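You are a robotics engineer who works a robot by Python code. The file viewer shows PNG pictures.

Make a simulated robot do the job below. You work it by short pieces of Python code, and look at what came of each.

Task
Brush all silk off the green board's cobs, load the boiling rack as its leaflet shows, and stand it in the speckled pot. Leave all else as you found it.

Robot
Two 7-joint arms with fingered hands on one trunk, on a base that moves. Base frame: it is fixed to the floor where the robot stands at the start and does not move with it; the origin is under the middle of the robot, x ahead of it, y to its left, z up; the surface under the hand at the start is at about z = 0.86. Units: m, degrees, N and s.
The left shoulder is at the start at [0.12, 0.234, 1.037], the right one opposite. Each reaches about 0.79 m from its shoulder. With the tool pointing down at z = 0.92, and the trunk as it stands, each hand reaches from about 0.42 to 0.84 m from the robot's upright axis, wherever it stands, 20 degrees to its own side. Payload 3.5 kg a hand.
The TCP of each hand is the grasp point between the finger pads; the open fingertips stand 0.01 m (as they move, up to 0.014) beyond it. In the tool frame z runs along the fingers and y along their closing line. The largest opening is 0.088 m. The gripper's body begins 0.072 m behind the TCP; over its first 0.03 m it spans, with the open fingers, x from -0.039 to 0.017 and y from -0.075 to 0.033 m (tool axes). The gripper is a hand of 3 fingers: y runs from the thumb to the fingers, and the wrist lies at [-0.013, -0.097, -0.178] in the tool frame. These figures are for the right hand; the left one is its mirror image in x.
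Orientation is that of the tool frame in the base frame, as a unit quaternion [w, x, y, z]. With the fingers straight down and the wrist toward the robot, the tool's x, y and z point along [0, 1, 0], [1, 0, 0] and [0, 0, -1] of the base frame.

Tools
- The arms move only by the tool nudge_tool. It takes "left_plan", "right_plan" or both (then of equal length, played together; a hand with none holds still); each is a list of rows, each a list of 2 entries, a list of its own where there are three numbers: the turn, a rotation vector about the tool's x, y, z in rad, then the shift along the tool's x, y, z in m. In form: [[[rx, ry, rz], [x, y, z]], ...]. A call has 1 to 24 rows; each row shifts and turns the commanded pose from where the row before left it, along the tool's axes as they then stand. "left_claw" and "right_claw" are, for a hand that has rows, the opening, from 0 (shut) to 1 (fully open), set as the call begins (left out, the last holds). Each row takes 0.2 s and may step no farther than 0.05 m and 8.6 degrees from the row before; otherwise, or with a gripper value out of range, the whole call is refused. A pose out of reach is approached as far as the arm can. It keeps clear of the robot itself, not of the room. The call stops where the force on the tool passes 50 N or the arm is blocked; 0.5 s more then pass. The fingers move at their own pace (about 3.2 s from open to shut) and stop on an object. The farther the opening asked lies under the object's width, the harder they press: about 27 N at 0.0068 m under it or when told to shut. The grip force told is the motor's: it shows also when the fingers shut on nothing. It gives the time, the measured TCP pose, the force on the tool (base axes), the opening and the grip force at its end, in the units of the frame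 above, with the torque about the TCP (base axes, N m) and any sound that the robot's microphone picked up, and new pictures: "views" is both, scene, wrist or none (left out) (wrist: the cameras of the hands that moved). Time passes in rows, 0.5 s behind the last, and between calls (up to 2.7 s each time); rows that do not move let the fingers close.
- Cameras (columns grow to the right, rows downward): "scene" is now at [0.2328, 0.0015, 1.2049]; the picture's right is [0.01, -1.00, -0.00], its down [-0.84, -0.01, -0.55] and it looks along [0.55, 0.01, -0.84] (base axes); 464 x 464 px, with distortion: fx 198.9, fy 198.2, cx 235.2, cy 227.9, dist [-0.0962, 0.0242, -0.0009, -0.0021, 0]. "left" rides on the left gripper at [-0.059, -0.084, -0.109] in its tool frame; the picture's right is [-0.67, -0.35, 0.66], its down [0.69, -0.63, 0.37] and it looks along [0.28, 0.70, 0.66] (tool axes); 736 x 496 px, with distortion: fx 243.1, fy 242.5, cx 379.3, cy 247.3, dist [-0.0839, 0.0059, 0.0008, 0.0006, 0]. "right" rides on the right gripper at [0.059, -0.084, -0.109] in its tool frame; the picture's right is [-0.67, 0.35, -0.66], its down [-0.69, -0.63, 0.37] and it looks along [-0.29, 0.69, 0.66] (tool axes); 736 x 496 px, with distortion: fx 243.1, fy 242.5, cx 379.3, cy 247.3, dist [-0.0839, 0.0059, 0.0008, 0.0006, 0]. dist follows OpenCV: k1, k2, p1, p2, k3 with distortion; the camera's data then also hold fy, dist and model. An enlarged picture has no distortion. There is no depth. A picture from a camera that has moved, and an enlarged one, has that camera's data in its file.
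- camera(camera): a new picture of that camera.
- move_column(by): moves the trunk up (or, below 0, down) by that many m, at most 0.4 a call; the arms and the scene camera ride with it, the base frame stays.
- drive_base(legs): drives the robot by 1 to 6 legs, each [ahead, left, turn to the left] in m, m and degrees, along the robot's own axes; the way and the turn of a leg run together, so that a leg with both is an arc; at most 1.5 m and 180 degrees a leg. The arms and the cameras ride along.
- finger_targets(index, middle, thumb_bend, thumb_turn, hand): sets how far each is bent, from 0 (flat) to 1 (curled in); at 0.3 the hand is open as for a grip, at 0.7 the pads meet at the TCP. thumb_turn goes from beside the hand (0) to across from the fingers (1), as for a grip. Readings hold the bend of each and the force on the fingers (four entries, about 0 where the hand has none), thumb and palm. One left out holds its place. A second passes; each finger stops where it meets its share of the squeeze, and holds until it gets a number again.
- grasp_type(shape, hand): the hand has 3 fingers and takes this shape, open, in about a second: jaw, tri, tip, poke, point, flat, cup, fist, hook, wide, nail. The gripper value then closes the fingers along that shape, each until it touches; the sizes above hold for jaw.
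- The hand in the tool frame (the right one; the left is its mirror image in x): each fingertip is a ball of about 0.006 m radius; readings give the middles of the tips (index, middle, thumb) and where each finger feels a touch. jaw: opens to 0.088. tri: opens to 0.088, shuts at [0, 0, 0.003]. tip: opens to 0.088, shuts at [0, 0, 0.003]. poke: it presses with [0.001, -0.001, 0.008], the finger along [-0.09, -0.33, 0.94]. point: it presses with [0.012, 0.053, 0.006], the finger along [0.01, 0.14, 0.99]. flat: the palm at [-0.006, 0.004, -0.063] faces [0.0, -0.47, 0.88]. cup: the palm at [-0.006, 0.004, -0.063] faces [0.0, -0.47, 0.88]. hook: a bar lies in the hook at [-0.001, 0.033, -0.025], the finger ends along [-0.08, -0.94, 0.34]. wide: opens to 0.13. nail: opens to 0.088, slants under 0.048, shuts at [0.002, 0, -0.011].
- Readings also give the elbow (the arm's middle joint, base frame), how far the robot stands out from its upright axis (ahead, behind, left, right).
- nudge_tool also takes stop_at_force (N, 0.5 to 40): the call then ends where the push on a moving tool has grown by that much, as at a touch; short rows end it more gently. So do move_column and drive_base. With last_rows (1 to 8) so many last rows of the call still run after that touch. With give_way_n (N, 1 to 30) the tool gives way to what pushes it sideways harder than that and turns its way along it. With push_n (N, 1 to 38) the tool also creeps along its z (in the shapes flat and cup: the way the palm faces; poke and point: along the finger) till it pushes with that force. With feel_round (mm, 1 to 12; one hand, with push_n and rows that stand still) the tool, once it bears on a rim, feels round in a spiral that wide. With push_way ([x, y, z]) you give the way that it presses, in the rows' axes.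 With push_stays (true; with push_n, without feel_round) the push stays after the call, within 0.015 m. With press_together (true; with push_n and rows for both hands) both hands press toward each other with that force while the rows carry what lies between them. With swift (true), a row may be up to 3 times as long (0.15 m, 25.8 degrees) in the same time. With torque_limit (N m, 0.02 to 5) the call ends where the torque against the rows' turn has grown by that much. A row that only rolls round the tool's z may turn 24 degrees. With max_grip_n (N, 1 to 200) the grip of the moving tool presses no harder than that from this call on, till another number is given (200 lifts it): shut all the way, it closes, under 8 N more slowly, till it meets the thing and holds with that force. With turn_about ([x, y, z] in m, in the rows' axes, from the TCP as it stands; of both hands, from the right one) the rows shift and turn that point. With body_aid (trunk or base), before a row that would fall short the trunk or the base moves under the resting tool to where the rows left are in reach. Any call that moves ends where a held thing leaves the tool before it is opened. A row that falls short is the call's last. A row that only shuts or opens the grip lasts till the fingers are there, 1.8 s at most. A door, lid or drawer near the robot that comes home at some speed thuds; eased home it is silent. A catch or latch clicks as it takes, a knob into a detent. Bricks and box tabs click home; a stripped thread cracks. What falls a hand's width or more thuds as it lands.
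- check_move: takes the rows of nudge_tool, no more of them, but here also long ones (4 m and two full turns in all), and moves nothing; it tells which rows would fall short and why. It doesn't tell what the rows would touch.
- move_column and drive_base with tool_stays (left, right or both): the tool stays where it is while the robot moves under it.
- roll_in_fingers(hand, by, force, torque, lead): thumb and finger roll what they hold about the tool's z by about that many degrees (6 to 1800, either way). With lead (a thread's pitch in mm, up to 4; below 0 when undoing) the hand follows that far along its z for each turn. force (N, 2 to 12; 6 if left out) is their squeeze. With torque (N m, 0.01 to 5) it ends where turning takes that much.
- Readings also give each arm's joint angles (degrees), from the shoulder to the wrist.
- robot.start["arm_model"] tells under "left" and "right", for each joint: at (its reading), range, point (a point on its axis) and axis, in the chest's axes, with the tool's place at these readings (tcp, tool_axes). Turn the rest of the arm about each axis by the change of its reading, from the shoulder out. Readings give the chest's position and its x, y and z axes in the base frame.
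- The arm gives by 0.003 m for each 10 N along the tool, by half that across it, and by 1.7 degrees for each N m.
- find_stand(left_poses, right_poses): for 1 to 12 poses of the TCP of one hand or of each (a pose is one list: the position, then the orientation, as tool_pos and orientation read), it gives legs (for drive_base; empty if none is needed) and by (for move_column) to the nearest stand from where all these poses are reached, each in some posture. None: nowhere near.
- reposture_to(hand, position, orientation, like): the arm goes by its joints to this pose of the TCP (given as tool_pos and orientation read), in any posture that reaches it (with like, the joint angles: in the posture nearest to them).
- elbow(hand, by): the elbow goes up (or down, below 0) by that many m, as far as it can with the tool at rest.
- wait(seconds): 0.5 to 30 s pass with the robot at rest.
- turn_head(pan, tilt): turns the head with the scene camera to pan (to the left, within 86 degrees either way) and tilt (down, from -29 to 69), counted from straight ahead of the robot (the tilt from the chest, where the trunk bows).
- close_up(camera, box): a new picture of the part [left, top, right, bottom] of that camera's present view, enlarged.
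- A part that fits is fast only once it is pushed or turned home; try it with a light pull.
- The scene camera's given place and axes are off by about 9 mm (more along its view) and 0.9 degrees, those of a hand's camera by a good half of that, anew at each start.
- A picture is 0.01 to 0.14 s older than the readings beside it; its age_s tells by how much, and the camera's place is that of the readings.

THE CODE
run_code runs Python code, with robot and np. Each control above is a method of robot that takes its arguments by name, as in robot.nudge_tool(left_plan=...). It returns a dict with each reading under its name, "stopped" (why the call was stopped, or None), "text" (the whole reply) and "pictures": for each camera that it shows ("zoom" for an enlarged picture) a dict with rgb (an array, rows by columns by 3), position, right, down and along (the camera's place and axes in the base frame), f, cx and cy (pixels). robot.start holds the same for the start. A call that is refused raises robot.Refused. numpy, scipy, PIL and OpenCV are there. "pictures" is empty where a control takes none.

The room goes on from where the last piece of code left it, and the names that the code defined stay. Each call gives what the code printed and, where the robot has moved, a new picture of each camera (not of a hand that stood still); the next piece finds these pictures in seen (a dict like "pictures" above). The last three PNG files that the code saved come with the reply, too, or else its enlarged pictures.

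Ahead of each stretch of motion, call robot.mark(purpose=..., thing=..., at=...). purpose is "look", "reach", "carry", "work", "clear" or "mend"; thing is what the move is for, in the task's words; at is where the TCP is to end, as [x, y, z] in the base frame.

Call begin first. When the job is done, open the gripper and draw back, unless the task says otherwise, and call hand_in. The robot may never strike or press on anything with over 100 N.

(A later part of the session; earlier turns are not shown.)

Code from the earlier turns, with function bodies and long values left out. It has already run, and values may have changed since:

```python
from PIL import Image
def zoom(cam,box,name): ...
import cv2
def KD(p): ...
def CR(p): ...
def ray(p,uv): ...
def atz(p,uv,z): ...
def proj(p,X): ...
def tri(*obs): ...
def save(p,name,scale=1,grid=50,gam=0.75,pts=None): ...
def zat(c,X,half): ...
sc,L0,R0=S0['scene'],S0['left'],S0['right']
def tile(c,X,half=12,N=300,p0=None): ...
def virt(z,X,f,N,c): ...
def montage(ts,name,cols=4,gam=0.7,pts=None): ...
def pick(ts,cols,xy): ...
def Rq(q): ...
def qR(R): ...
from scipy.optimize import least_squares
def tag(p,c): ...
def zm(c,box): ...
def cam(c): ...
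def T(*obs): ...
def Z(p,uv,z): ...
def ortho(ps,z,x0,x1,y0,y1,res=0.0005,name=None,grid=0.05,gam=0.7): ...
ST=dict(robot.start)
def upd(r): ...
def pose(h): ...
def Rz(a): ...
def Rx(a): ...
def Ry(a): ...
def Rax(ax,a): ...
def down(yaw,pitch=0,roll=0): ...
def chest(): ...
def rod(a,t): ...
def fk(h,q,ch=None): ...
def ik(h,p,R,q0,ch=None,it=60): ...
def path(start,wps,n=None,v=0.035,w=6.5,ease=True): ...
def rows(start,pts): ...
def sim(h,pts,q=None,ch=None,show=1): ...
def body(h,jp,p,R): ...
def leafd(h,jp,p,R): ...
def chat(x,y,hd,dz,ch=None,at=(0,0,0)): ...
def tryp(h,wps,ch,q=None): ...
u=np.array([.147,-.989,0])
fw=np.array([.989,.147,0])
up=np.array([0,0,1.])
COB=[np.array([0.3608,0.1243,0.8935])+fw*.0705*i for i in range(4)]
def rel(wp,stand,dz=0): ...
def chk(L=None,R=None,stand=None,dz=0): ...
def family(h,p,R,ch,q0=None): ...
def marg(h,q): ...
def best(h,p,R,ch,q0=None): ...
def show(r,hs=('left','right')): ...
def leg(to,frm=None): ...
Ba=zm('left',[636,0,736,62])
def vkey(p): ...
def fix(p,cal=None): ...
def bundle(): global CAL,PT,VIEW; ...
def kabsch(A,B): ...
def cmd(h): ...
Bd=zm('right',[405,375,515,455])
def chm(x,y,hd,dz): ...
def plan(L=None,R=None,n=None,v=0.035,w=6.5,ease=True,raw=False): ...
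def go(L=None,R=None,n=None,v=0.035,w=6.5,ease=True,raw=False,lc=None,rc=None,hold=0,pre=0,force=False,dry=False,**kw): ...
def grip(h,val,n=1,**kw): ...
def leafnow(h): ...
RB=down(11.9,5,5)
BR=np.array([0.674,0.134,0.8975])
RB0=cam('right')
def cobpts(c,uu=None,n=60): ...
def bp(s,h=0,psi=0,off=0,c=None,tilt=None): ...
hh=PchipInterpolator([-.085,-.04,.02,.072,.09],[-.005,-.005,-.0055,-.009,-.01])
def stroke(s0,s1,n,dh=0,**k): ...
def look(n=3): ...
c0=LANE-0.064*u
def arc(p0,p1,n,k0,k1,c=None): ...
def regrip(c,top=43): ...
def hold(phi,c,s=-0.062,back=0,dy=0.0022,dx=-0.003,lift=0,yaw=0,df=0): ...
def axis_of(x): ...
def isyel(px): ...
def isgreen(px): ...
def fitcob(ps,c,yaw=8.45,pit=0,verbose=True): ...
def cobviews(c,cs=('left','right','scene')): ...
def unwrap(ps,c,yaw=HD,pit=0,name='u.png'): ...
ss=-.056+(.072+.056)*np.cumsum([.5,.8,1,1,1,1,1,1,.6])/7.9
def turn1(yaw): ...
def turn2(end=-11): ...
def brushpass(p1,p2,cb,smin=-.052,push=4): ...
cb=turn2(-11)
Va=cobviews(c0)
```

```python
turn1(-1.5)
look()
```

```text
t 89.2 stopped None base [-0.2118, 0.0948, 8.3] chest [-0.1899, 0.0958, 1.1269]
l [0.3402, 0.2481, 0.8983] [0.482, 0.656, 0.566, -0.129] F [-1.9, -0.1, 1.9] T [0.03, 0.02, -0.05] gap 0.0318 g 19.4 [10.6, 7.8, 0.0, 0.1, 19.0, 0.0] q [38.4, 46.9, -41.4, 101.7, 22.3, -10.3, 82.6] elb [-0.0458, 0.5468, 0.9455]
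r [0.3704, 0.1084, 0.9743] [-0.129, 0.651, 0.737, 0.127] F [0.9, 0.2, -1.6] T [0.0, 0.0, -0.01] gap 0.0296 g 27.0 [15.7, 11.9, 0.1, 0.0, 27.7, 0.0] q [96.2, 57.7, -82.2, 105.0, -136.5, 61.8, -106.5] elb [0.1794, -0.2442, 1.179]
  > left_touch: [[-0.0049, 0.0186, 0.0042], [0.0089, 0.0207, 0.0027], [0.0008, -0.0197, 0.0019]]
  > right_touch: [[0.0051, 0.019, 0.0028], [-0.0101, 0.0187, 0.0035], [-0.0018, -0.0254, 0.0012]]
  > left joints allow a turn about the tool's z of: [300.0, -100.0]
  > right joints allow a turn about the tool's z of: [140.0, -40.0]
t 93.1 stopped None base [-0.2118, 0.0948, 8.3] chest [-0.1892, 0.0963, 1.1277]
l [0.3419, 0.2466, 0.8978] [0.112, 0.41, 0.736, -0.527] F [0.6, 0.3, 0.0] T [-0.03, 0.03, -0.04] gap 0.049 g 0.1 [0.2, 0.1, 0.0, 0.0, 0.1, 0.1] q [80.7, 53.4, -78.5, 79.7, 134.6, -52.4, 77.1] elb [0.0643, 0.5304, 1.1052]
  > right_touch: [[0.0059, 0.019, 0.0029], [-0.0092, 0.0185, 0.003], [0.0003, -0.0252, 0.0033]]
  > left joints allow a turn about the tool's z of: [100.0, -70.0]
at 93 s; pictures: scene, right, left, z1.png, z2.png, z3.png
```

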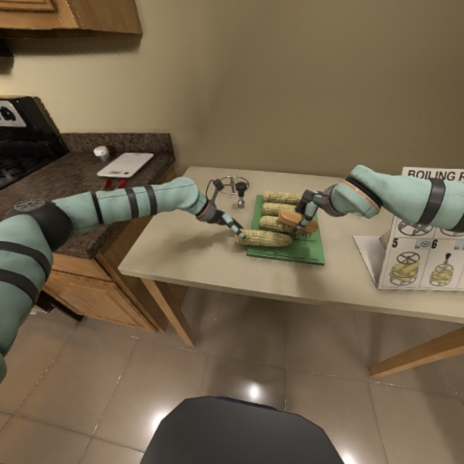

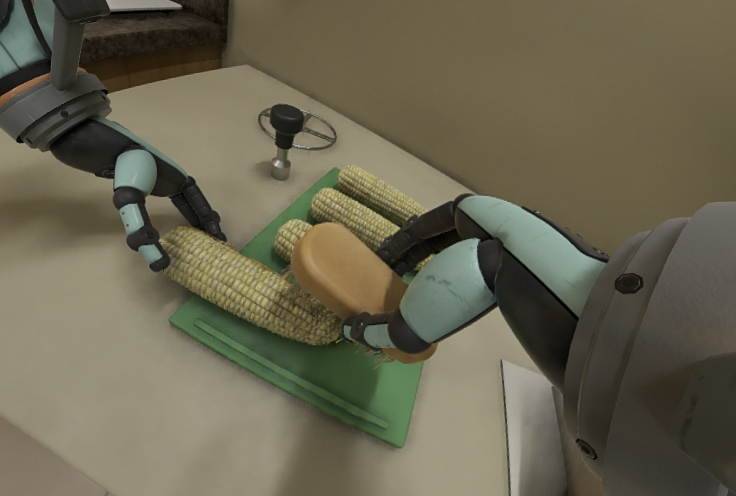

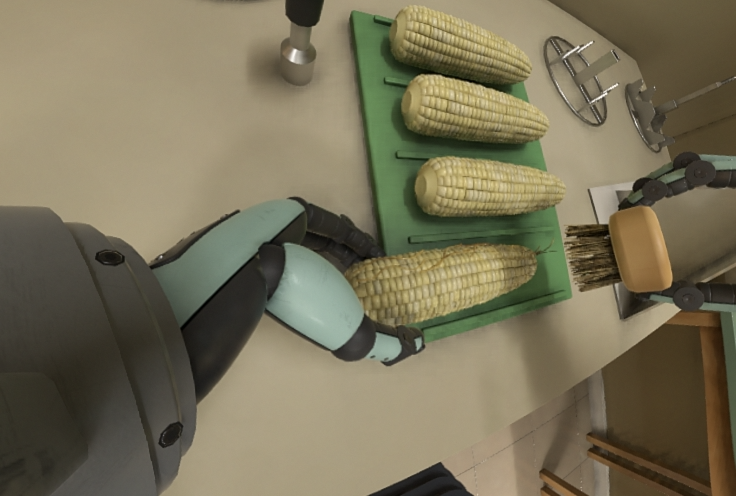

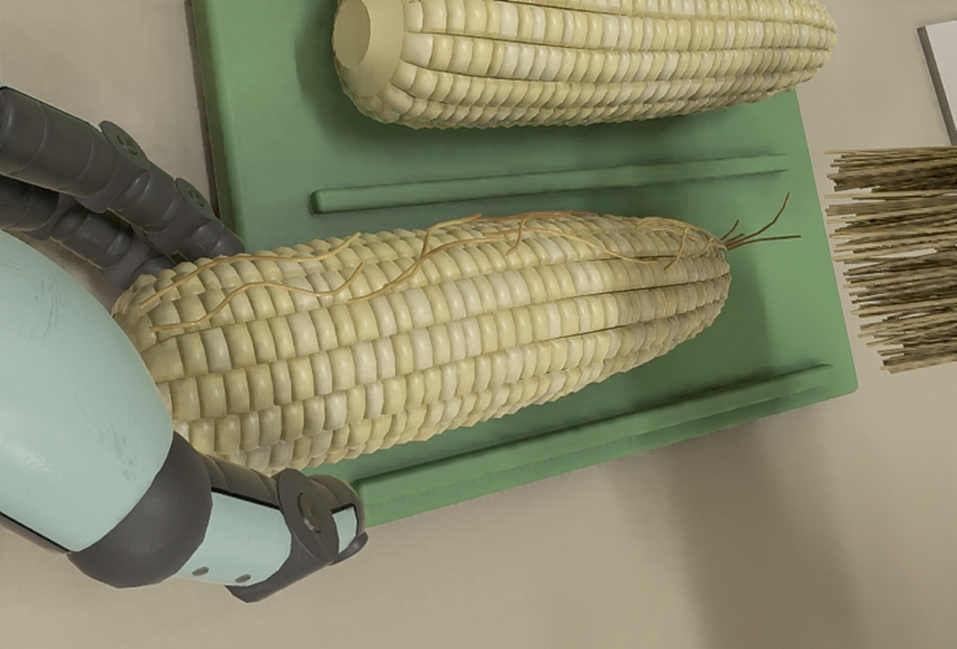

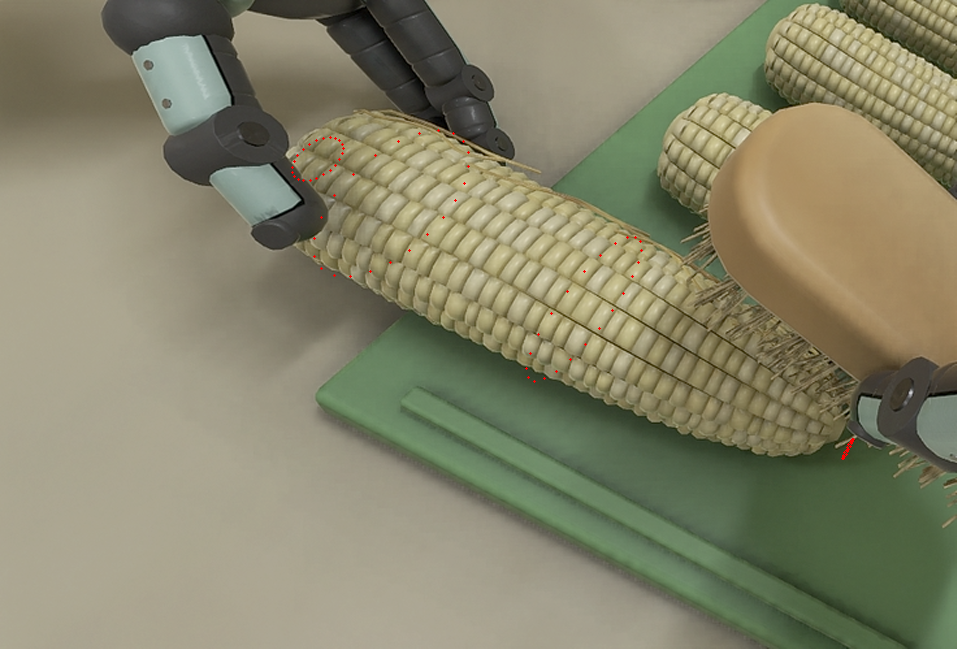

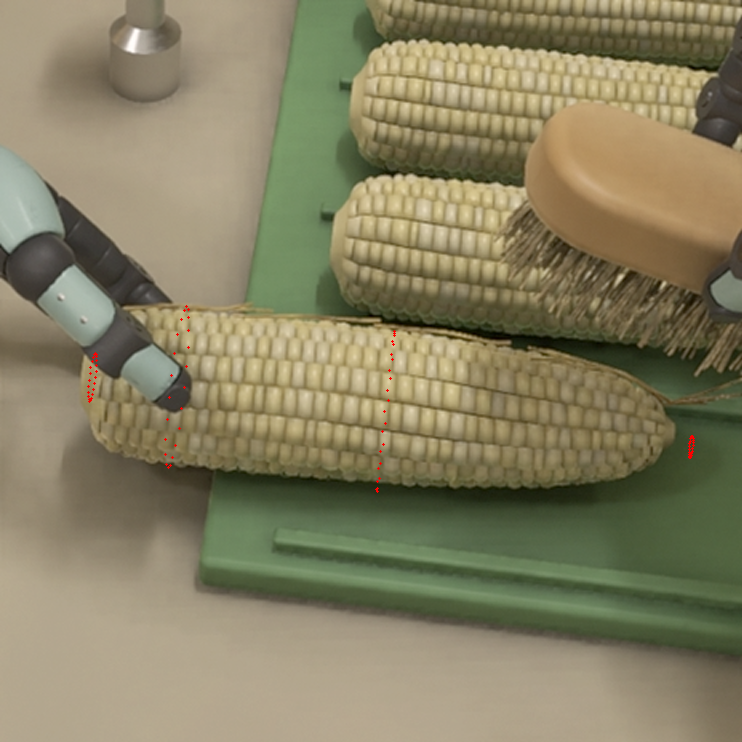

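```python
cb=turn2(-9)
brushpass(-5,-5,cb-.001*u)
look()
```

```text
t 94.7 stopped None base [-0.2118, 0.0948, 8.3] chest [-0.1891, 0.0964, 1.1277]
l [0.3419, 0.2477, 0.8972] [0.113, 0.411, 0.736, -0.527] F [-0.3, 0.2, 0.5] T [0.01, 0.0, 0.0] gap 0.0331 g 19.9 [11.0, 7.8, 0.0, 0.0, 18.6, 0.0] q [80.4, 53.3, -78.3, 79.4, 134.6, -52.3, 76.7] elb [0.0613, 0.5335, 1.1032]
  > left_mean force: [0.04, 0.0, -0.26]
  > left_touch: [[-0.0041, 0.021, 0.0042], [0.0074, 0.0202, 0.0032], [0.0001, -0.0201, 0.0035]]
  > right_mean force: [-0.09, 0.03, -0.53]
  > right_touch: [[0.0064, 0.0176, 0.003], [-0.0075, 0.0194, 0.0034], [0.0004, -0.026, 0.0034]]
  > left joints allow a turn about the tool's z of: [100.0, -70.0]
t 96.8 stopped None base [-0.2118, 0.0948, 8.2] chest [-0.19, 0.097, 1.1283]
l [0.3412, 0.2477, 0.8988] [0.391, 0.612, 0.638, -0.254] F [-0.4, -0.1, 0.8] T [0.02, 0.03, -0.05] gap 0.0326 g 20.0 [10.4, 7.7, 0.0, 0.0, 18.9, 0.1] q [56.1, 57.4, -59.7, 102.5, 40.8, -18.0, 99.6] elb [-0.0047, 0.5731, 1.0249]
r [0.3632, 0.1328, 0.948] [-0.057, 0.65, 0.75, 0.106] F [-0.2, -0.5, 0.6] T [0.01, 0.01, -0.02] gap 0.0298 g 26.7 [16.4, 10.0, 0.0, 0.0, 26.3, 0.0] q [99.0, 50.3, -87.7, 105.0, -148.2, 69.5, -102.7] elb [0.1915, -0.2069, 1.1796]
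  > left_touch: [[-0.0026, 0.0202, 0.0045], [0.0074, 0.0206, 0.0035], [0.0001, -0.0194, 0.003]]
  > right_touch: [[0.0078, 0.0181, 0.0021], [-0.0086, 0.0182, 0.0032], [0.002, -0.0258, 0.0031]]
  > left joints allow a turn about the tool's z of: [360.0, -130.0]
  > right joints allow a turn about the tool's z of: [150.0, -40.0]
t 101.2 stopped None base [-0.2118, 0.0948, 8.3] chest [-0.191, 0.0962, 1.1287]
r [0.3639, 0.1027, 0.9321] [-0.09, 0.635, 0.742, 0.193] F [-0.8, -0.8, 3.2] T [0.05, -0.02, 0.02] gap 0.03 g 26.4 [17.5, 9.9, 0.1, 0.1, 27.4, 0.0] q [90.0, 58.7, -85.9, 111.9, -159.9, 58.2, -89.7] elb [0.1761, -0.2586, 1.1527]
  > left_touch: [[-0.0034, 0.021, 0.0038], [0.0088, 0.0203, 0.0039], [-0.0001, -0.0198, 0.0029]]
  > right_touch: [[0.0059, 0.0178, 0.0034], [-0.0072, 0.0187, 0.0034], [0.0016, -0.0259, 0.0033]]
  > right joints allow a turn about the tool's z of: [330.0, -220.0]
left F [0.6, -0.5, 3.1] [10.9, 7.8, 0.0, 0.0, 18.8, 0.0] h [-0.     -0.0004 -0.0121]
at 101 s; pictures: scene, right, left, z1.png, z2.png, z3.png
```

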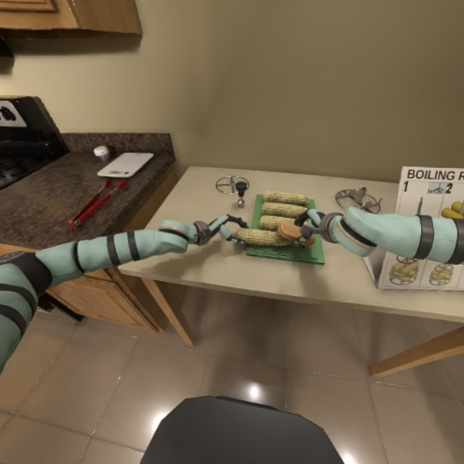

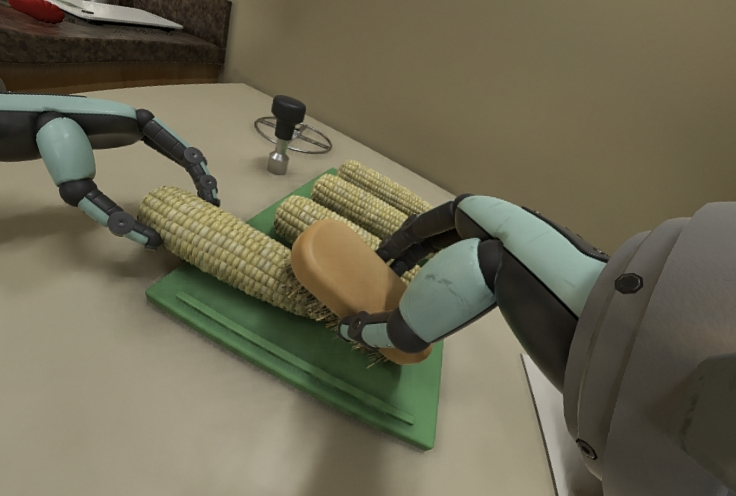

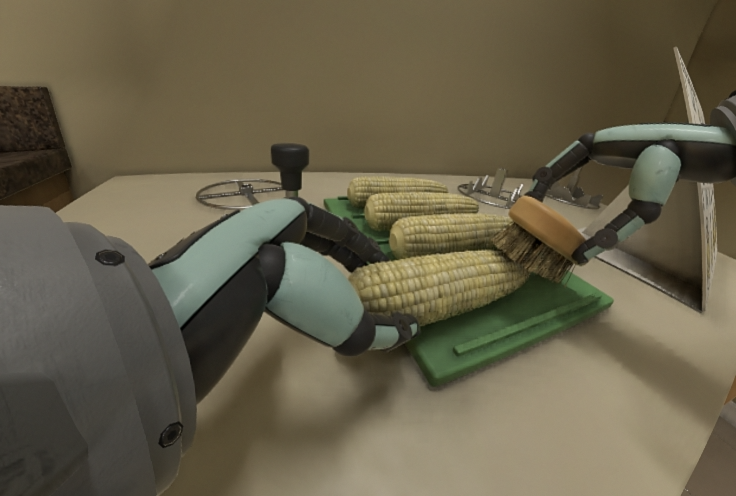

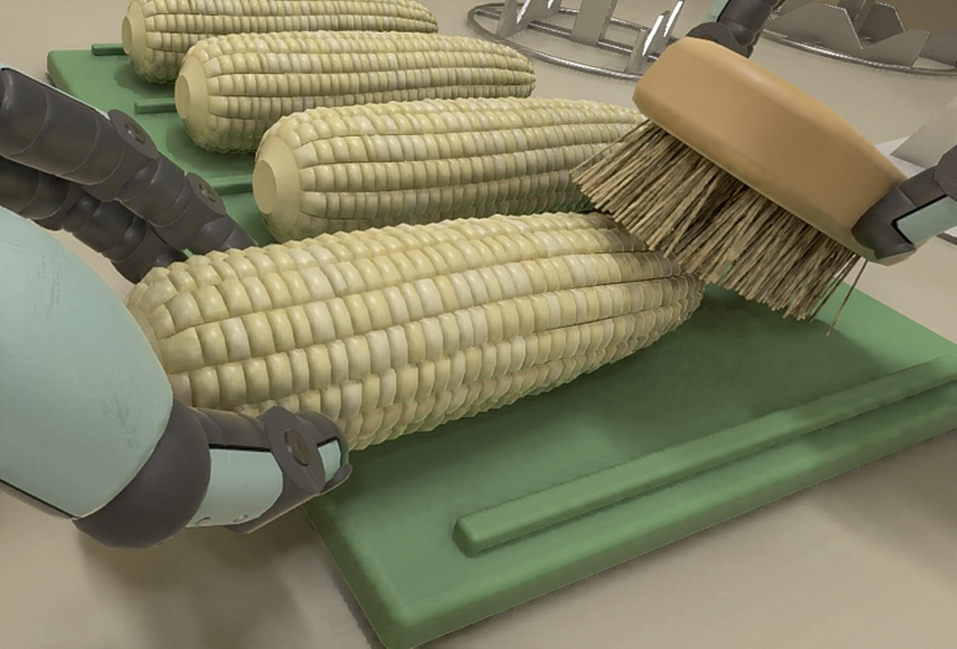

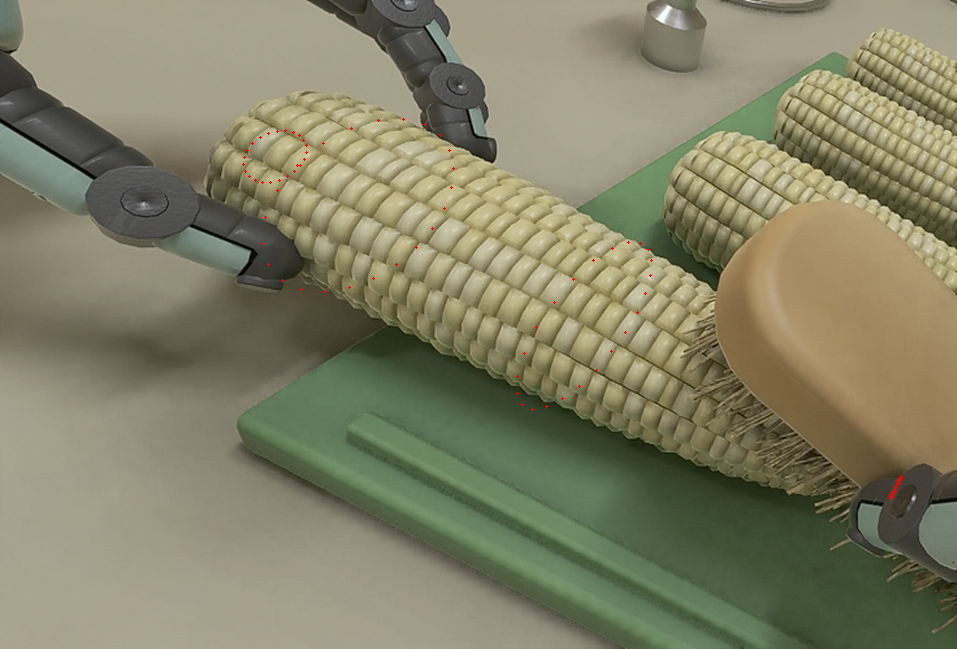

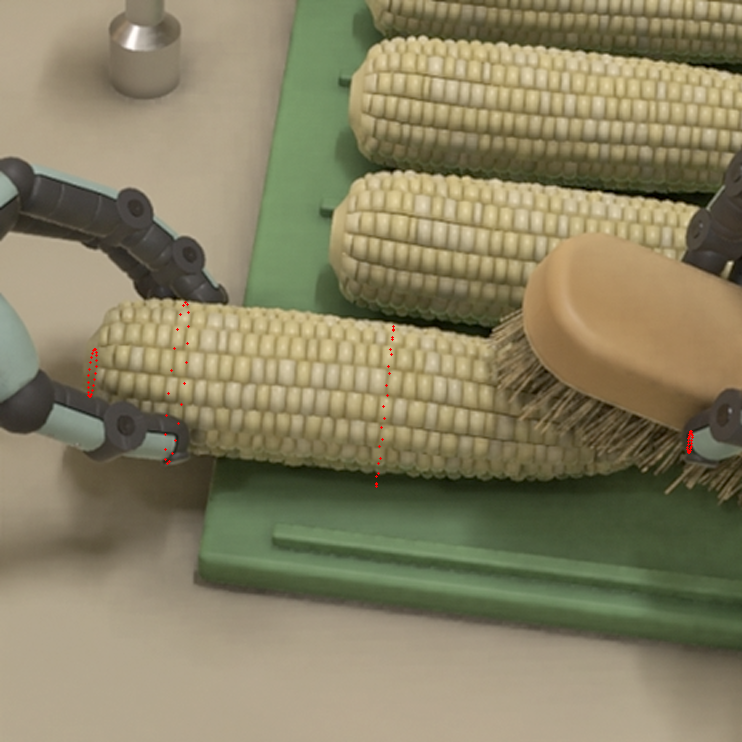

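```python
robot.mark(purpose='carry',thing='brush',at=BR.tolist())
go(R=[bp(.072,.025),([0.40,0.09,1.03],down(8.5,5,5))])
look()
def rackpts(x,z0=0.8595):
    cx,cy,yaw,a,b,h0,h1,w0,w1,w2=x[:10];R=Rz(yaw)
    prof=[(w2,h1),(w1,h1),(b,h0),(w0,h1),(-w0,h1),(-b,h0),(-w1,h1),(-w2,h1)]
    return np.array([[np.array([cx,cy,z0])+R@[sg*a+.0015,-w,h] for w,h in prof] for sg in (1,-1)])
ob=[(Bd,0,i,np.array(p)/1.5) for i,p in enumerate([(431,90),(429,119),(368,186),(413,265),(409,343),(342,416),(391,512),(389,552)])]
ob+=[(Bd,1,i,np.array(p)/1.5) for i,p in zip([0,1,2,4,5,6,7],[(557,179),(555,210),(498,274),(542,432),(483,501),(538,598),(536,638)])]
ob+=[(Ba,0,i,p) for i,p in enumerate([(126,233),(162,222),(243,264),(378,160),(494,127),(585,177)])]+[(Ba,1,i,p) for i,p in enumerate([(279,35),(323,19),(404,61)])]
rr=[(fix(p)['position'],ray(fix(p),uv),j,i) for p,j,i,uv in ob]
s=least_squares(lambda x:np.concatenate([np.cross(rackpts(x)[j,i]-o,d) for o,d,j,i in rr]),[.711,-.4,75,.04,.0375,.01,.036,.012,.063,.075]);RK=s.x;print(RK,np.abs(s.fun).max())
def zon(p,uv,xy):
    p=fix(p);d=ray(p,uv);o=p['position'];t=(np.array(xy)-o[:2])@d[:2]/(d[:2]@d[:2]);return o+t*d
e=Rz(RK[2])@[1,0,0]
for uv,off in [((545,322),.0095),((545,381),.0095),((745,363),.005),((742,399),.005),((762,385),.003),((827,397),0)]:
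    p=fix(Bd);d=ray(p,np.array(uv)/1.5);o=p['position'];c=np.r_[RK[:2],0]+off*e;print(o+d*((c-o)@e)/(d@e))
```

```text
t 102.6 stopped None base [-0.2118, 0.0948, 8.2] chest [-0.1892, 0.0965, 1.1274]
r [0.3988, 0.0881, 1.0311] [-0.006, 0.649, 0.759, 0.06] F [1.0, -0.7, -0.3] T [0.0, 0.01, 0.03] gap 0.0305 g 27.0 [16.7, 11.1, 0.0, 0.1, 27.5, 0.0] q [111.7, 55.5, -91.4, 98.4, -131.3, 70.6, -121.1] elb [0.1744, -0.2192, 1.2444]
  > left_touch: [[-0.0037, 0.0196, 0.004], [0.007, 0.0201, 0.0025], [0.001, -0.021, 0.002]]
  > right_touch: [[0.0027, 0.0181, 0.0027], [-0.0081, 0.0173, 0.0024], [0.0001, -0.027, 0.0035]]
  > right joints allow a turn about the tool's z of: [120.0, -40.0]
[  0.7183  -0.4147 103.2827   0.0427   0.0369  -0.0032   0.0212   0.0121
   0.0617   0.0723] 0.0009241178036467623
[ 0.7247 -0.4034  0.9119]
[ 0.7073 -0.4075  0.913 ]
[ 0.7222 -0.4086  0.9838]
[ 0.7123 -0.411   0.9826]
[ 0.7178 -0.4117  0.9885]
[ 0.7184 -0.4147  1.0085]
at 103 s; pictures: scene, right, z1.png, z2.png, z3.png
```

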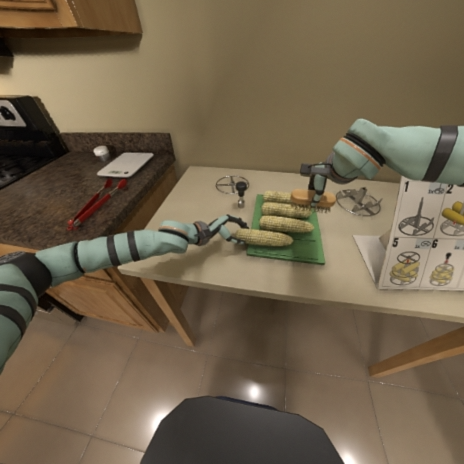

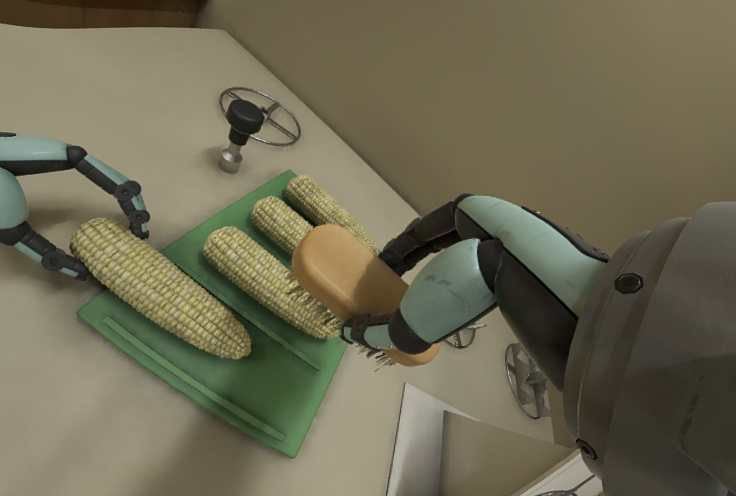

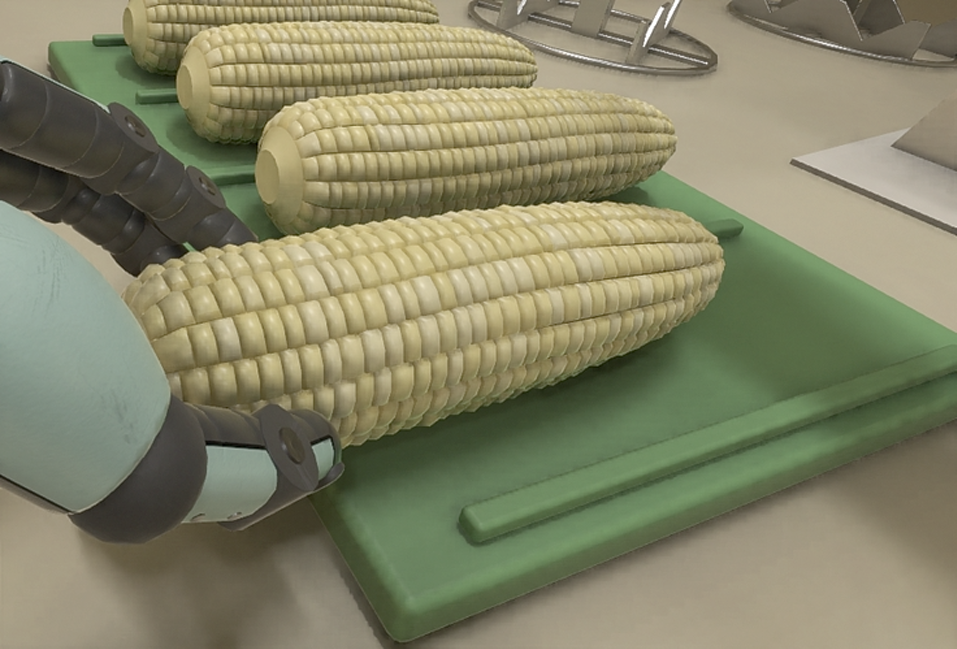

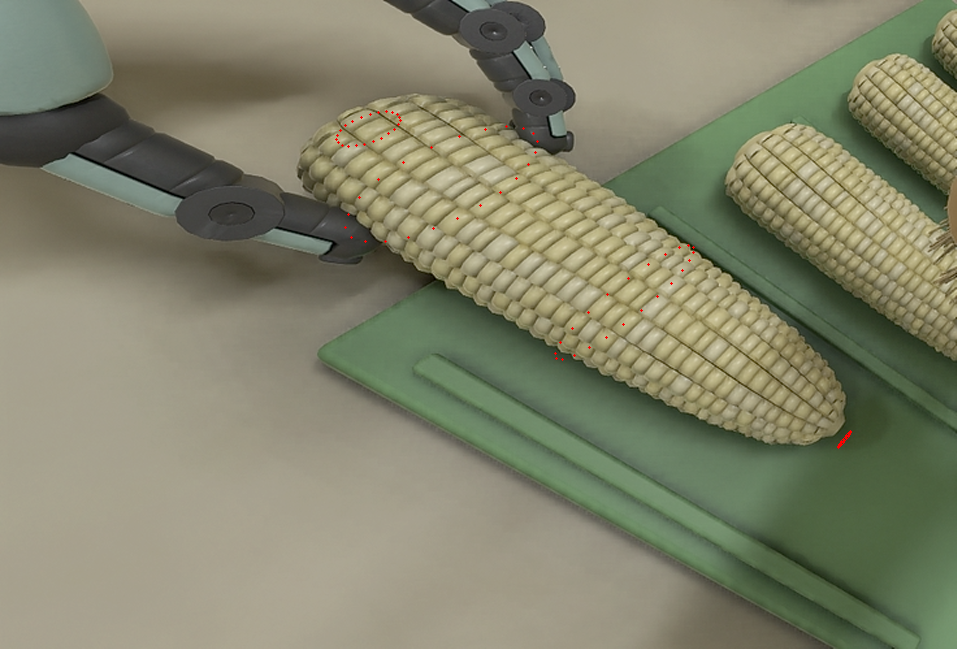

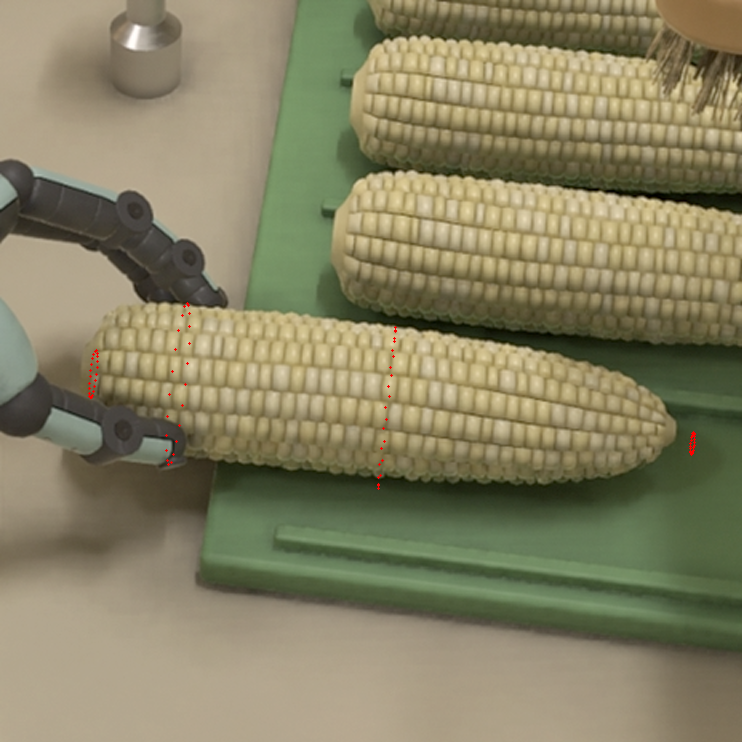

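```python
QR=[100,50,-80,95,-130,70,-115];QL=[80,60,-55,100,100,-70,88]
def mg(h,p,R,ch):
    q=np.array(QL if h=='left' else QR,float);s=fk(h,q,ch)[:2]
    for pp,RR in path(s,[(p,R)],n=6,ease=False): q,e,jp=ik(h,pp,RR,q,ch,25)
    f=family(h,p,R,ch,q)
    if not f:return None
    q,jp=max(f,key=lambda a:marg(h,a[0]));return int(marg(h,q)),int(q[3]),int(q[5])
def cobgrip(c,yaw,h,s=None,lean=None):
    s=(-.028 if h=='left' else -.033) if s is None else s;lean=(-12 if h=='left' else -20) if lean is None else lean
    return np.array(c)+Rz(yaw)@[0,-s,0.003],down(yaw,0,lean)
C=np.array([0.40,0.41,0.9])
for st,dz in [((-.15,.25,8.5),.03),((-.15,.36,8.5),.03)]:
    ch=chm(*st,dz);print(st)
    for h in ['left','right']:
        print(h,'pick',[mg(h,*cobgrip(c,8.45,h),ch) for c in [c0]+COB[1:]])
        print(h,'place',{a:mg(h,*cobgrip(C,a,h),ch) for a in [-80,-55,-30,0,30,55,80]})
```

```text
(-0.15, 0.25, 8.5)
left pick [(36, 104, -127), (37, 76, -74), (32, 54, -68), None]
left place {-80: (35, 59, -128), -55: (51, 79, -108), -30: (47, 96, -115), 0: (33, 110, -125), 30: (28, 115, -132), 55: (7, 110, -56), 80: (2, 98, -65)}
right pick [(21, 122, 77), (27, 113, 79), (29, 96, 77), (32, 74, 71)]
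right place {-80: None, -55: None, -30: None, 0: (25, 53, 108), 30: (38, 80, 77), 55: (37, 94, 55), 80: (24, 98, 21)}
(-0.15, 0.36, 8.5)
left pick [(30, 83, -81), (12, 40, -73), None, None]
left place {-80: (41, 56, -108), -55: (53, 79, -85), -30: (48, 95, -97), 0: (38, 105, -125), 30: (20, 106, -59), 55: (11, 97, -58), 80: (4, 82, -72)}
right pick [(8, 135, 73), (19, 122, 76), (27, 104, 69), (29, 84, 62)]
right place {-80: None, -55: (27, 37, 134), -30: (36, 63, 115), 0: (36, 87, 94), 30: (33, 105, 72), 55: (29, 114, 51), 80: (23, 116, 23)}
at 103 s; pictures: none, as the robot has not moved
```

```python
Sx=cam('scene')
a=ortho([Sx],0.0,-0.3,0.7,-0.9,1.0,res=0.002,grid=0.1);b=ortho([sc],0.0,-0.3,0.7,-0.9,1.0,res=0.002,grid=0.1)
Image.fromarray(np.vstack([a,b])).save('o1.png')
print(Z(Sx,(192,347),0),Z(Sx,(371,376),0),Z(Sx,(369,366),0))
for z in [0.1,.2,.3]:print(Z(sc,(262,361),z))
print(ST['stands out'])
print(Z(sc,(225,366),1.0),Z(sc,(225,366),.9))
```

```text
[0.1718 0.5106 0.    ] [ 0.3293 -0.5142  0.    ] [ 0.3784 -0.5084  0.    ]
[ 0.218  -0.1293  0.1   ]
[ 0.2192 -0.1172  0.2   ]
[ 0.2205 -0.1051  0.3   ]
[0.656, 0.262, 0.511, 0.432]
[0.225 0.011 1.   ] [0.2217 0.0148 0.9   ]
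at 103 s; pictures: o1.png
```

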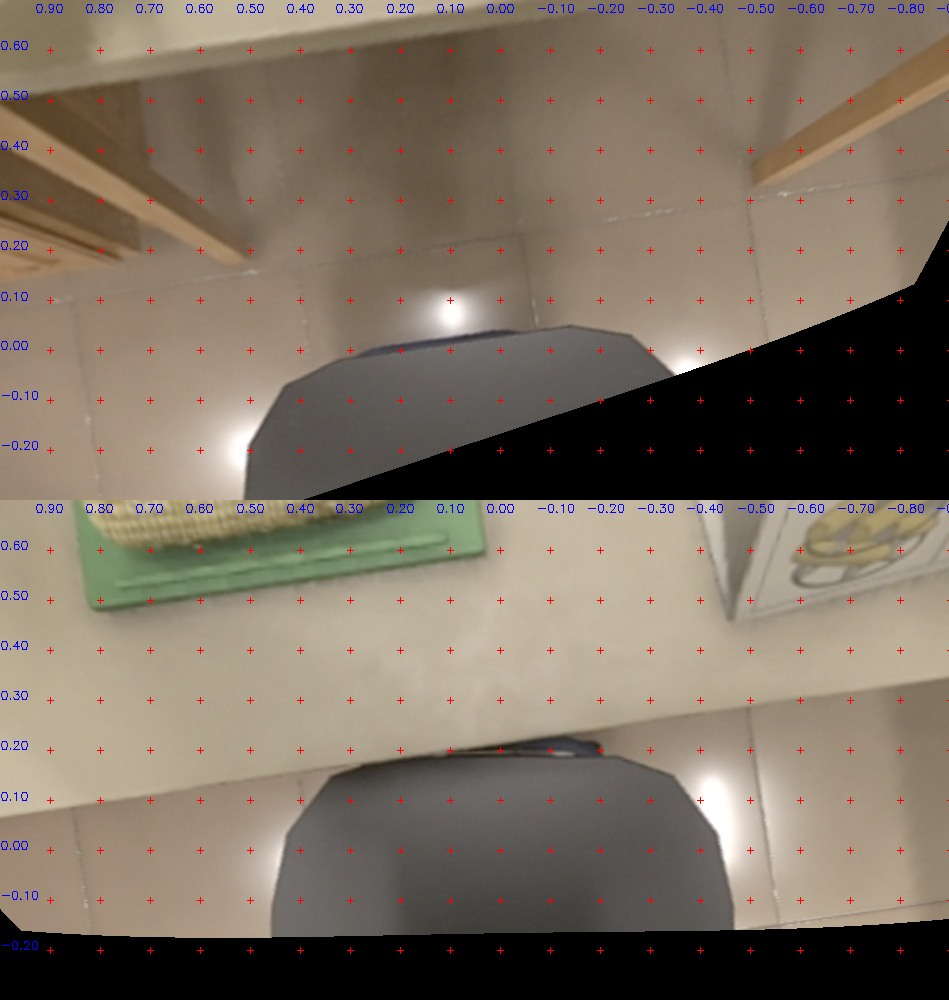

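```python
U=lambda w,dz:(np.array(w[0])+[0,0,dz],w[1])
C=np.array([0.39,0.405,0.9])
for st in [(-.12,.33,8.5),(-.14,.30,8.5)]:
  for al in [-5]:
    print(st,al)
    for c,a in [(COB[3],al),(c0,al),(COB[1],al+90),(COB[3],al+90)]:
        g=cobgrip(c,8.45,'right');p=cobgrip(C+Rz(a)@[.036,0,0]+[0,0,.065*(a>45)],a,'right')
        print('  R',a,chk(R=[U(g,.08),g,U(g,.1),U(p,.1),p],stand=st))
    print('  L',chk(L=[([.3,.5,1.1],down(-30)),([*C[:2],1.09],down(al-90)),([*C[:2],.975],down(al-90))],stand=st))
    print('  Lring',chk(L=[([.4,.5,1.1],down(0)),([.6485,.3907,.87],down(22,5))],stand=st))
    print('  Rring',chk(R=[([.5,.3,1.1],down(10)),([.6485,.3907,.87],down(22,5))],stand=st))
for st in [(.03,-.2,8.5)]:
  for dz in [.1,.15,.2,.27]:
    ch=chm(*st,dz);print(st,dz)
    for h,G,q0 in [('right',(np.array([.711,-.4005,.985]),down(13,0,0)),QR),('left',(np.array([.681,-.116,.912]),down(-54,0,0)),QL),('left',(np.array([.681,-.116,.912]),down(-54,4,8)),QL)]:
        f=family(h,*G,ch,q0);print('  ',h,[(int(a[0][3]),int(marg(h,a[0])),float(a[1][3][2].round(2)),float(round(leafd(h,a[1],*G),3))) for a in f[::4]])
```

```text
(-0.12, 0.33, 8.5) -5
  R -5 every row is in reach
  R -5 every row is in reach
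  R 85 right hand would fall short: row 4 (row 4: joint 7 at its end (1 is at the shoulder); short by 0.022 m and 6.0 degrees; another posture of the arm reaches the last pose; with body_aid the robot looks for a place from which the rows are in reach)
  R 85 right hand would fall short: row 4 (row 4: joint 7 at its end (1 is at the shoulder); short by 0.036 m and 8.0 degrees; another posture of the arm reaches the last pose; with body_aid the robot looks for a place from which the rows are in reach)
  L every row is in reach
  Lring left hand would fall short: row 2 (row 2: the arm is stretched; short by 0.079 m and 5.0 degrees; the last pose is in reach with the trunk moved by -0.2 m; with body_aid the robot looks for a place from which the rows are in reach)
  Rring right hand would fall short: row 2 (row 2: joint 7 at its end (1 is at the shoulder); short by 0.031 m and 1.0 degrees; the last pose is in reach with the trunk moved by -0.15 m; with body_aid the robot looks for a place from which the rows are in reach)
(-0.14, 0.3, 8.5) -5
  R -5 every row is in reach
  R -5 every row is in reach
  R 85 right hand would fall short: row 4, 5 (row 4: joint 7 at its end (1 is at the shoulder); short by 0.035 m and 9.0 degrees; another posture of the arm reaches the last pose; with body_aid the robot looks for a place from which the rows are in reach)
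  R 85 right hand would fall short: row 4, 5 (row 4: joint 7 at its end (1 is at the shoulder); short by 0.059 m and 14.0 degrees; another posture of the arm reaches the last pose; with body_aid the robot looks for a place from which the rows are in reach)
  L every row is in reach
  Lring left hand would fall short: row 2 (row 2: the arm is stretched; short by 0.091 m and 6.0 degrees; the last pose is in reach with the trunk moved by -0.2 m; with body_aid the robot looks for a place from which the rows are in reach)
  Rring right hand would fall short: row 2 (row 2: joint 7 at its end (1 is at the shoulder); short by 0.073 m and 3.0 degrees; the last pose is in reach with the trunk moved by -0.1 m; with body_aid the robot looks for a place from which the rows are in reach)
(0.03, -0.2, 8.5) 0.1
   right [(84, 4, 1.14, -0.013), (84, 13, 1.2, 0.005), (84, 18, 1.25, 0.016), (83, 8, 1.3, 0.026)]
   left [(44, 7, 1.14, -0.015), (44, 4, 1.11, -0.014), (44, 5, 1.07, -0.003), (43, 11, 1.05, 0.021), (43, 20, 1.04, 0.053), (43, 31, 1.05, 0.079), (44, 41, 1.08, 0.09), (44, 42, 1.12, 0.092), (44, 17, 1.16, 0.087)]
   left [(58, 4, 1.02, 0.003), (57, 15, 1.0, 0.046), (57, 30, 1.01, 0.08), (58, 43, 1.05, 0.094), (58, 51, 1.11, 0.095), (58, 40, 1.16, 0.09), (58, 13, 1.2, 0.081)]
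(0.03, -0.2, 8.5) 0.15
   right [(76, 4, 1.17, -0.004), (76, 14, 1.23, 0.011), (76, 20, 1.28, 0.022), (76, 9, 1.32, 0.032)]
   left []
   left [(41, 6, 1.17, -0.007), (41, 2, 1.14, -0.01), (41, 3, 1.1, -0.001), (41, 9, 1.08, 0.017), (40, 18, 1.07, 0.041), (40, 28, 1.08, 0.061), (41, 37, 1.11, 0.071), (41, 39, 1.14, 0.073), (41, 23, 1.18, 0.07)]
(0.03, -0.2, 8.5) 0.2
   right [(65, 2, 1.2, 0.004), (65, 12, 1.25, 0.016), (65, 17, 1.3, 0.026), (65, 10, 1.33, 0.033)]
   left []
   left []
(0.03, -0.2, 8.5) 0.27
   right [(53, 3, 1.25, 0.014), (53, 11, 1.29, 0.024), (53, 11, 1.32, 0.032)]
   left []
   left []
at 103 s; pictures: scene
```

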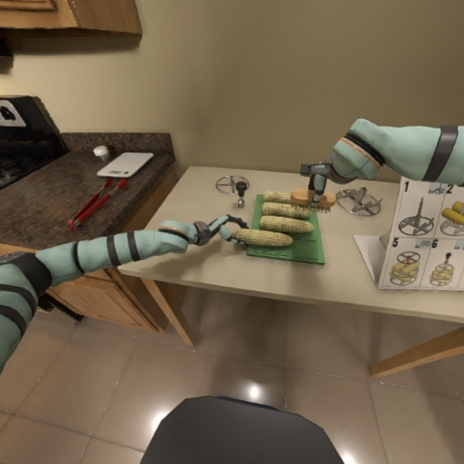

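```python
def ok(t):
    import re
    m=re.search(r'row [\d, ]+\(row \d+: (.*?) ?(\(1 is at the shoulder\))?; short by (.*?) degrees',t);return 'ok' if t.startswith('every') else (m.group(0).replace('(1 is at the shoulder)','') if m else t)
for st in [(-.10,.33,8.5)]:
    for a in [70,80,90]:
      for lean in [-30,-12,5]:
        g=cobgrip(COB[2],8.45,'right',lean=lean);p=cobgrip(C+Rz(a)@[.036,0,0]+[0,0,.065],a,'right',lean=lean)
        print('  R',a,lean,ok(chk(R=[U(g,.08),g,U(g,.1),U(p,.06),p],stand=st)))
    for a in [-10,-20,-30]:
        g=cobgrip(c0,8.45,'right');p=cobgrip(C+Rz(a)@[.036,0,0],a,'right')
        print('  R1',a,ok(chk(R=[U(g,.08),g,U(g,.1),U(p,.06),p],stand=st)))
        print('  L',a-90,ok(chk(L=[([.3,.5,1.1],down(-30)),([*C[:2],1.09],down(a-90,4,8)),([*C[:2],.975],down(a-90,4,8))],stand=st)))
        print('  L',a+90,ok(chk(L=[([.3,.5,1.1],down(-30)),([*C[:2],1.09],down(a+90,4,8)),([*C[:2],.975],down(a+90,4,8))],stand=st)))
```

```text
R 70 -30 ok
  R 70 -12 ok
  R 70 5 row 4, 5 (row 4: joint 7 at its end ; short by 0.02 m and 4.0 degrees
  R 80 -30 ok
  R 80 -12 ok
  R 80 5 row 4, 5 (row 4: joint 7 at its end ; short by 0.077 m and 18.0 degrees
  R 90 -30 ok
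  R 90 -12 row 4, 5 (row 4: joint 7 at its end ; short by 0.048 m and 13.0 degrees
  R 90 5 row 4, 5 (row 4: joint 7 at its end ; short by 0.12 m and 32.0 degrees
  R1 -10 ok
  L -100 ok
  L 80 row 2, 3 (row 2: the arm would meet the other arm; short by 0.038 m and 33.0 degrees
  R1 -20 ok
  L -110 ok
  L 70 row 2, 3 (row 2: the arm would meet the other arm; short by 0.032 m and 25.0 degrees
  R1 -30 ok
  L -120 ok
  L 60 row 2, 3 (row 2: the arm would meet the other arm; short by 0.026 m and 18.0 degrees
at 103 s; pictures: scene
```

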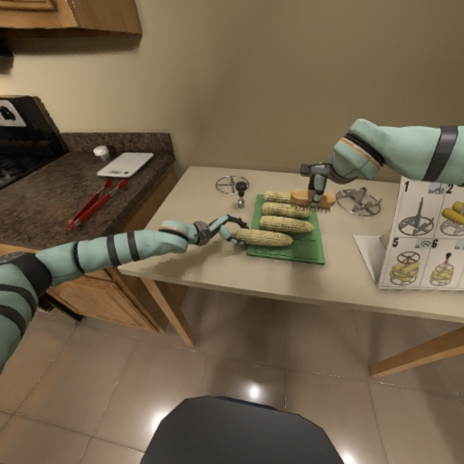

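```python
robot.mark(purpose='clear',thing='silky cob',at=[0.34,0.34,1.10])
s=cmd('left')
go(L=[(s[0]-s[1][:,2]*.045,s[1]),([0.335,0.32,1.0],down(-10,6,-35)),([0.34,0.34,1.10],down(-40,4,0))],lc=0.7,pre=3)
robot.mark(purpose='carry',thing='brush',at=BR.tolist())
show(robot.drive_base(legs=[leg((-0.075,0.28,8.5))]));print(leafnow('right'))
go(R=[([0.62,0.17,1.0],RB),(BR+[-.002,0,.04],RB),(BR+[.001,0,.008],RB)]);print(leafnow('right'))
RB1=cam('right')
Image.fromarray(np.hstack([cv2.resize(p['rgb'][190:390,260:460],None,fx=3,fy=3,interpolation=cv2.INTER_CUBIC) for p in [RB0,RB1]])).save('z1.png')
```

```text
t 107.2 stopped None base [-0.2118, 0.0948, 8.3] chest [-0.1889, 0.0963, 1.1271]
l [0.3384, 0.3392, 1.0998] [0.03, 0.905, 0.424, 0.014] F [0.1, 0.6, -0.1] T [0.0, 0.02, 0.0] gap 0.0619 g 0.1 [0.0, 0.1, 0.0, 0.1, 0.1, 0.1] q [147.9, 58.2, -144.8, 90.3, -18.8, 37.4, 127.1] elb [-0.0088, 0.4792, 1.3627]
  > right_touch: [[0.0072, 0.0179, 0.0033], [-0.0096, 0.0185, 0.0032], [-0.0012, -0.026, 0.0017]]
  > left joints allow a turn about the tool's z of: [80.0, -10.0]
t 109.5 stopped None base [-0.0766, 0.2751, 8.1] chest [-0.0531, 0.2787, 1.1275]
l [0.4733, 0.5214, 1.1003] [0.03, 0.905, 0.424, 0.013] F [-0.2, -0.3, -0.2] T [-0.02, 0.03, 0.03] gap 0.0619 g 0.0 [0.0, 0.0, 0.1, 0.0, 0.0, 0.1] q [148.0, 58.2, -144.8, 90.4, -18.7, 37.4, 127.1] elb [0.1277, 0.6574, 1.3642]
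r [0.5345, 0.2709, 1.0306] [-0.006, 0.649, 0.759, 0.061] F [-0.5, 0.4, -1.3] T [0.01, -0.01, 0.0] gap 0.0298 g 27.5 [16.8, 9.6, 0.0, 0.0, 26.4, 0.1] q [111.8, 55.6, -91.5, 98.7, -131.4, 70.7, -120.8] elb [0.3073, -0.0332, 1.243]
  > right_touch: [[0.0069, 0.0187, 0.0031], [-0.01, 0.0179, 0.0025], [0.0011, -0.026, 0.0033]]
0.128
t 112.3 stopped None base [-0.0767, 0.275, 8.1] chest [-0.0549, 0.2784, 1.1285]
r [0.6743, 0.1349, 0.9058] [-0.007, 0.626, 0.777, 0.062] F [-0.5, 0.5, -0.7] T [0.01, 0.0, 0.03] gap 0.0299 g 27.1 [16.7, 10.5, 0.0, 0.0, 27.4, 0.0] q [90.0, 52.3, -87.5, 60.5, -109.1, 42.2, -156.5] elb [0.3218, -0.0471, 1.1367]
  > right_touch: [[0.0028, 0.0176, 0.0032], [-0.0092, 0.0182, 0.003], [-0.0008, -0.0263, 0.0032]]
  > right joints allow a turn about the tool's z of: [70.0, 0.0]
0.045
at 112 s; pictures: scene, right, left, z1.png
```

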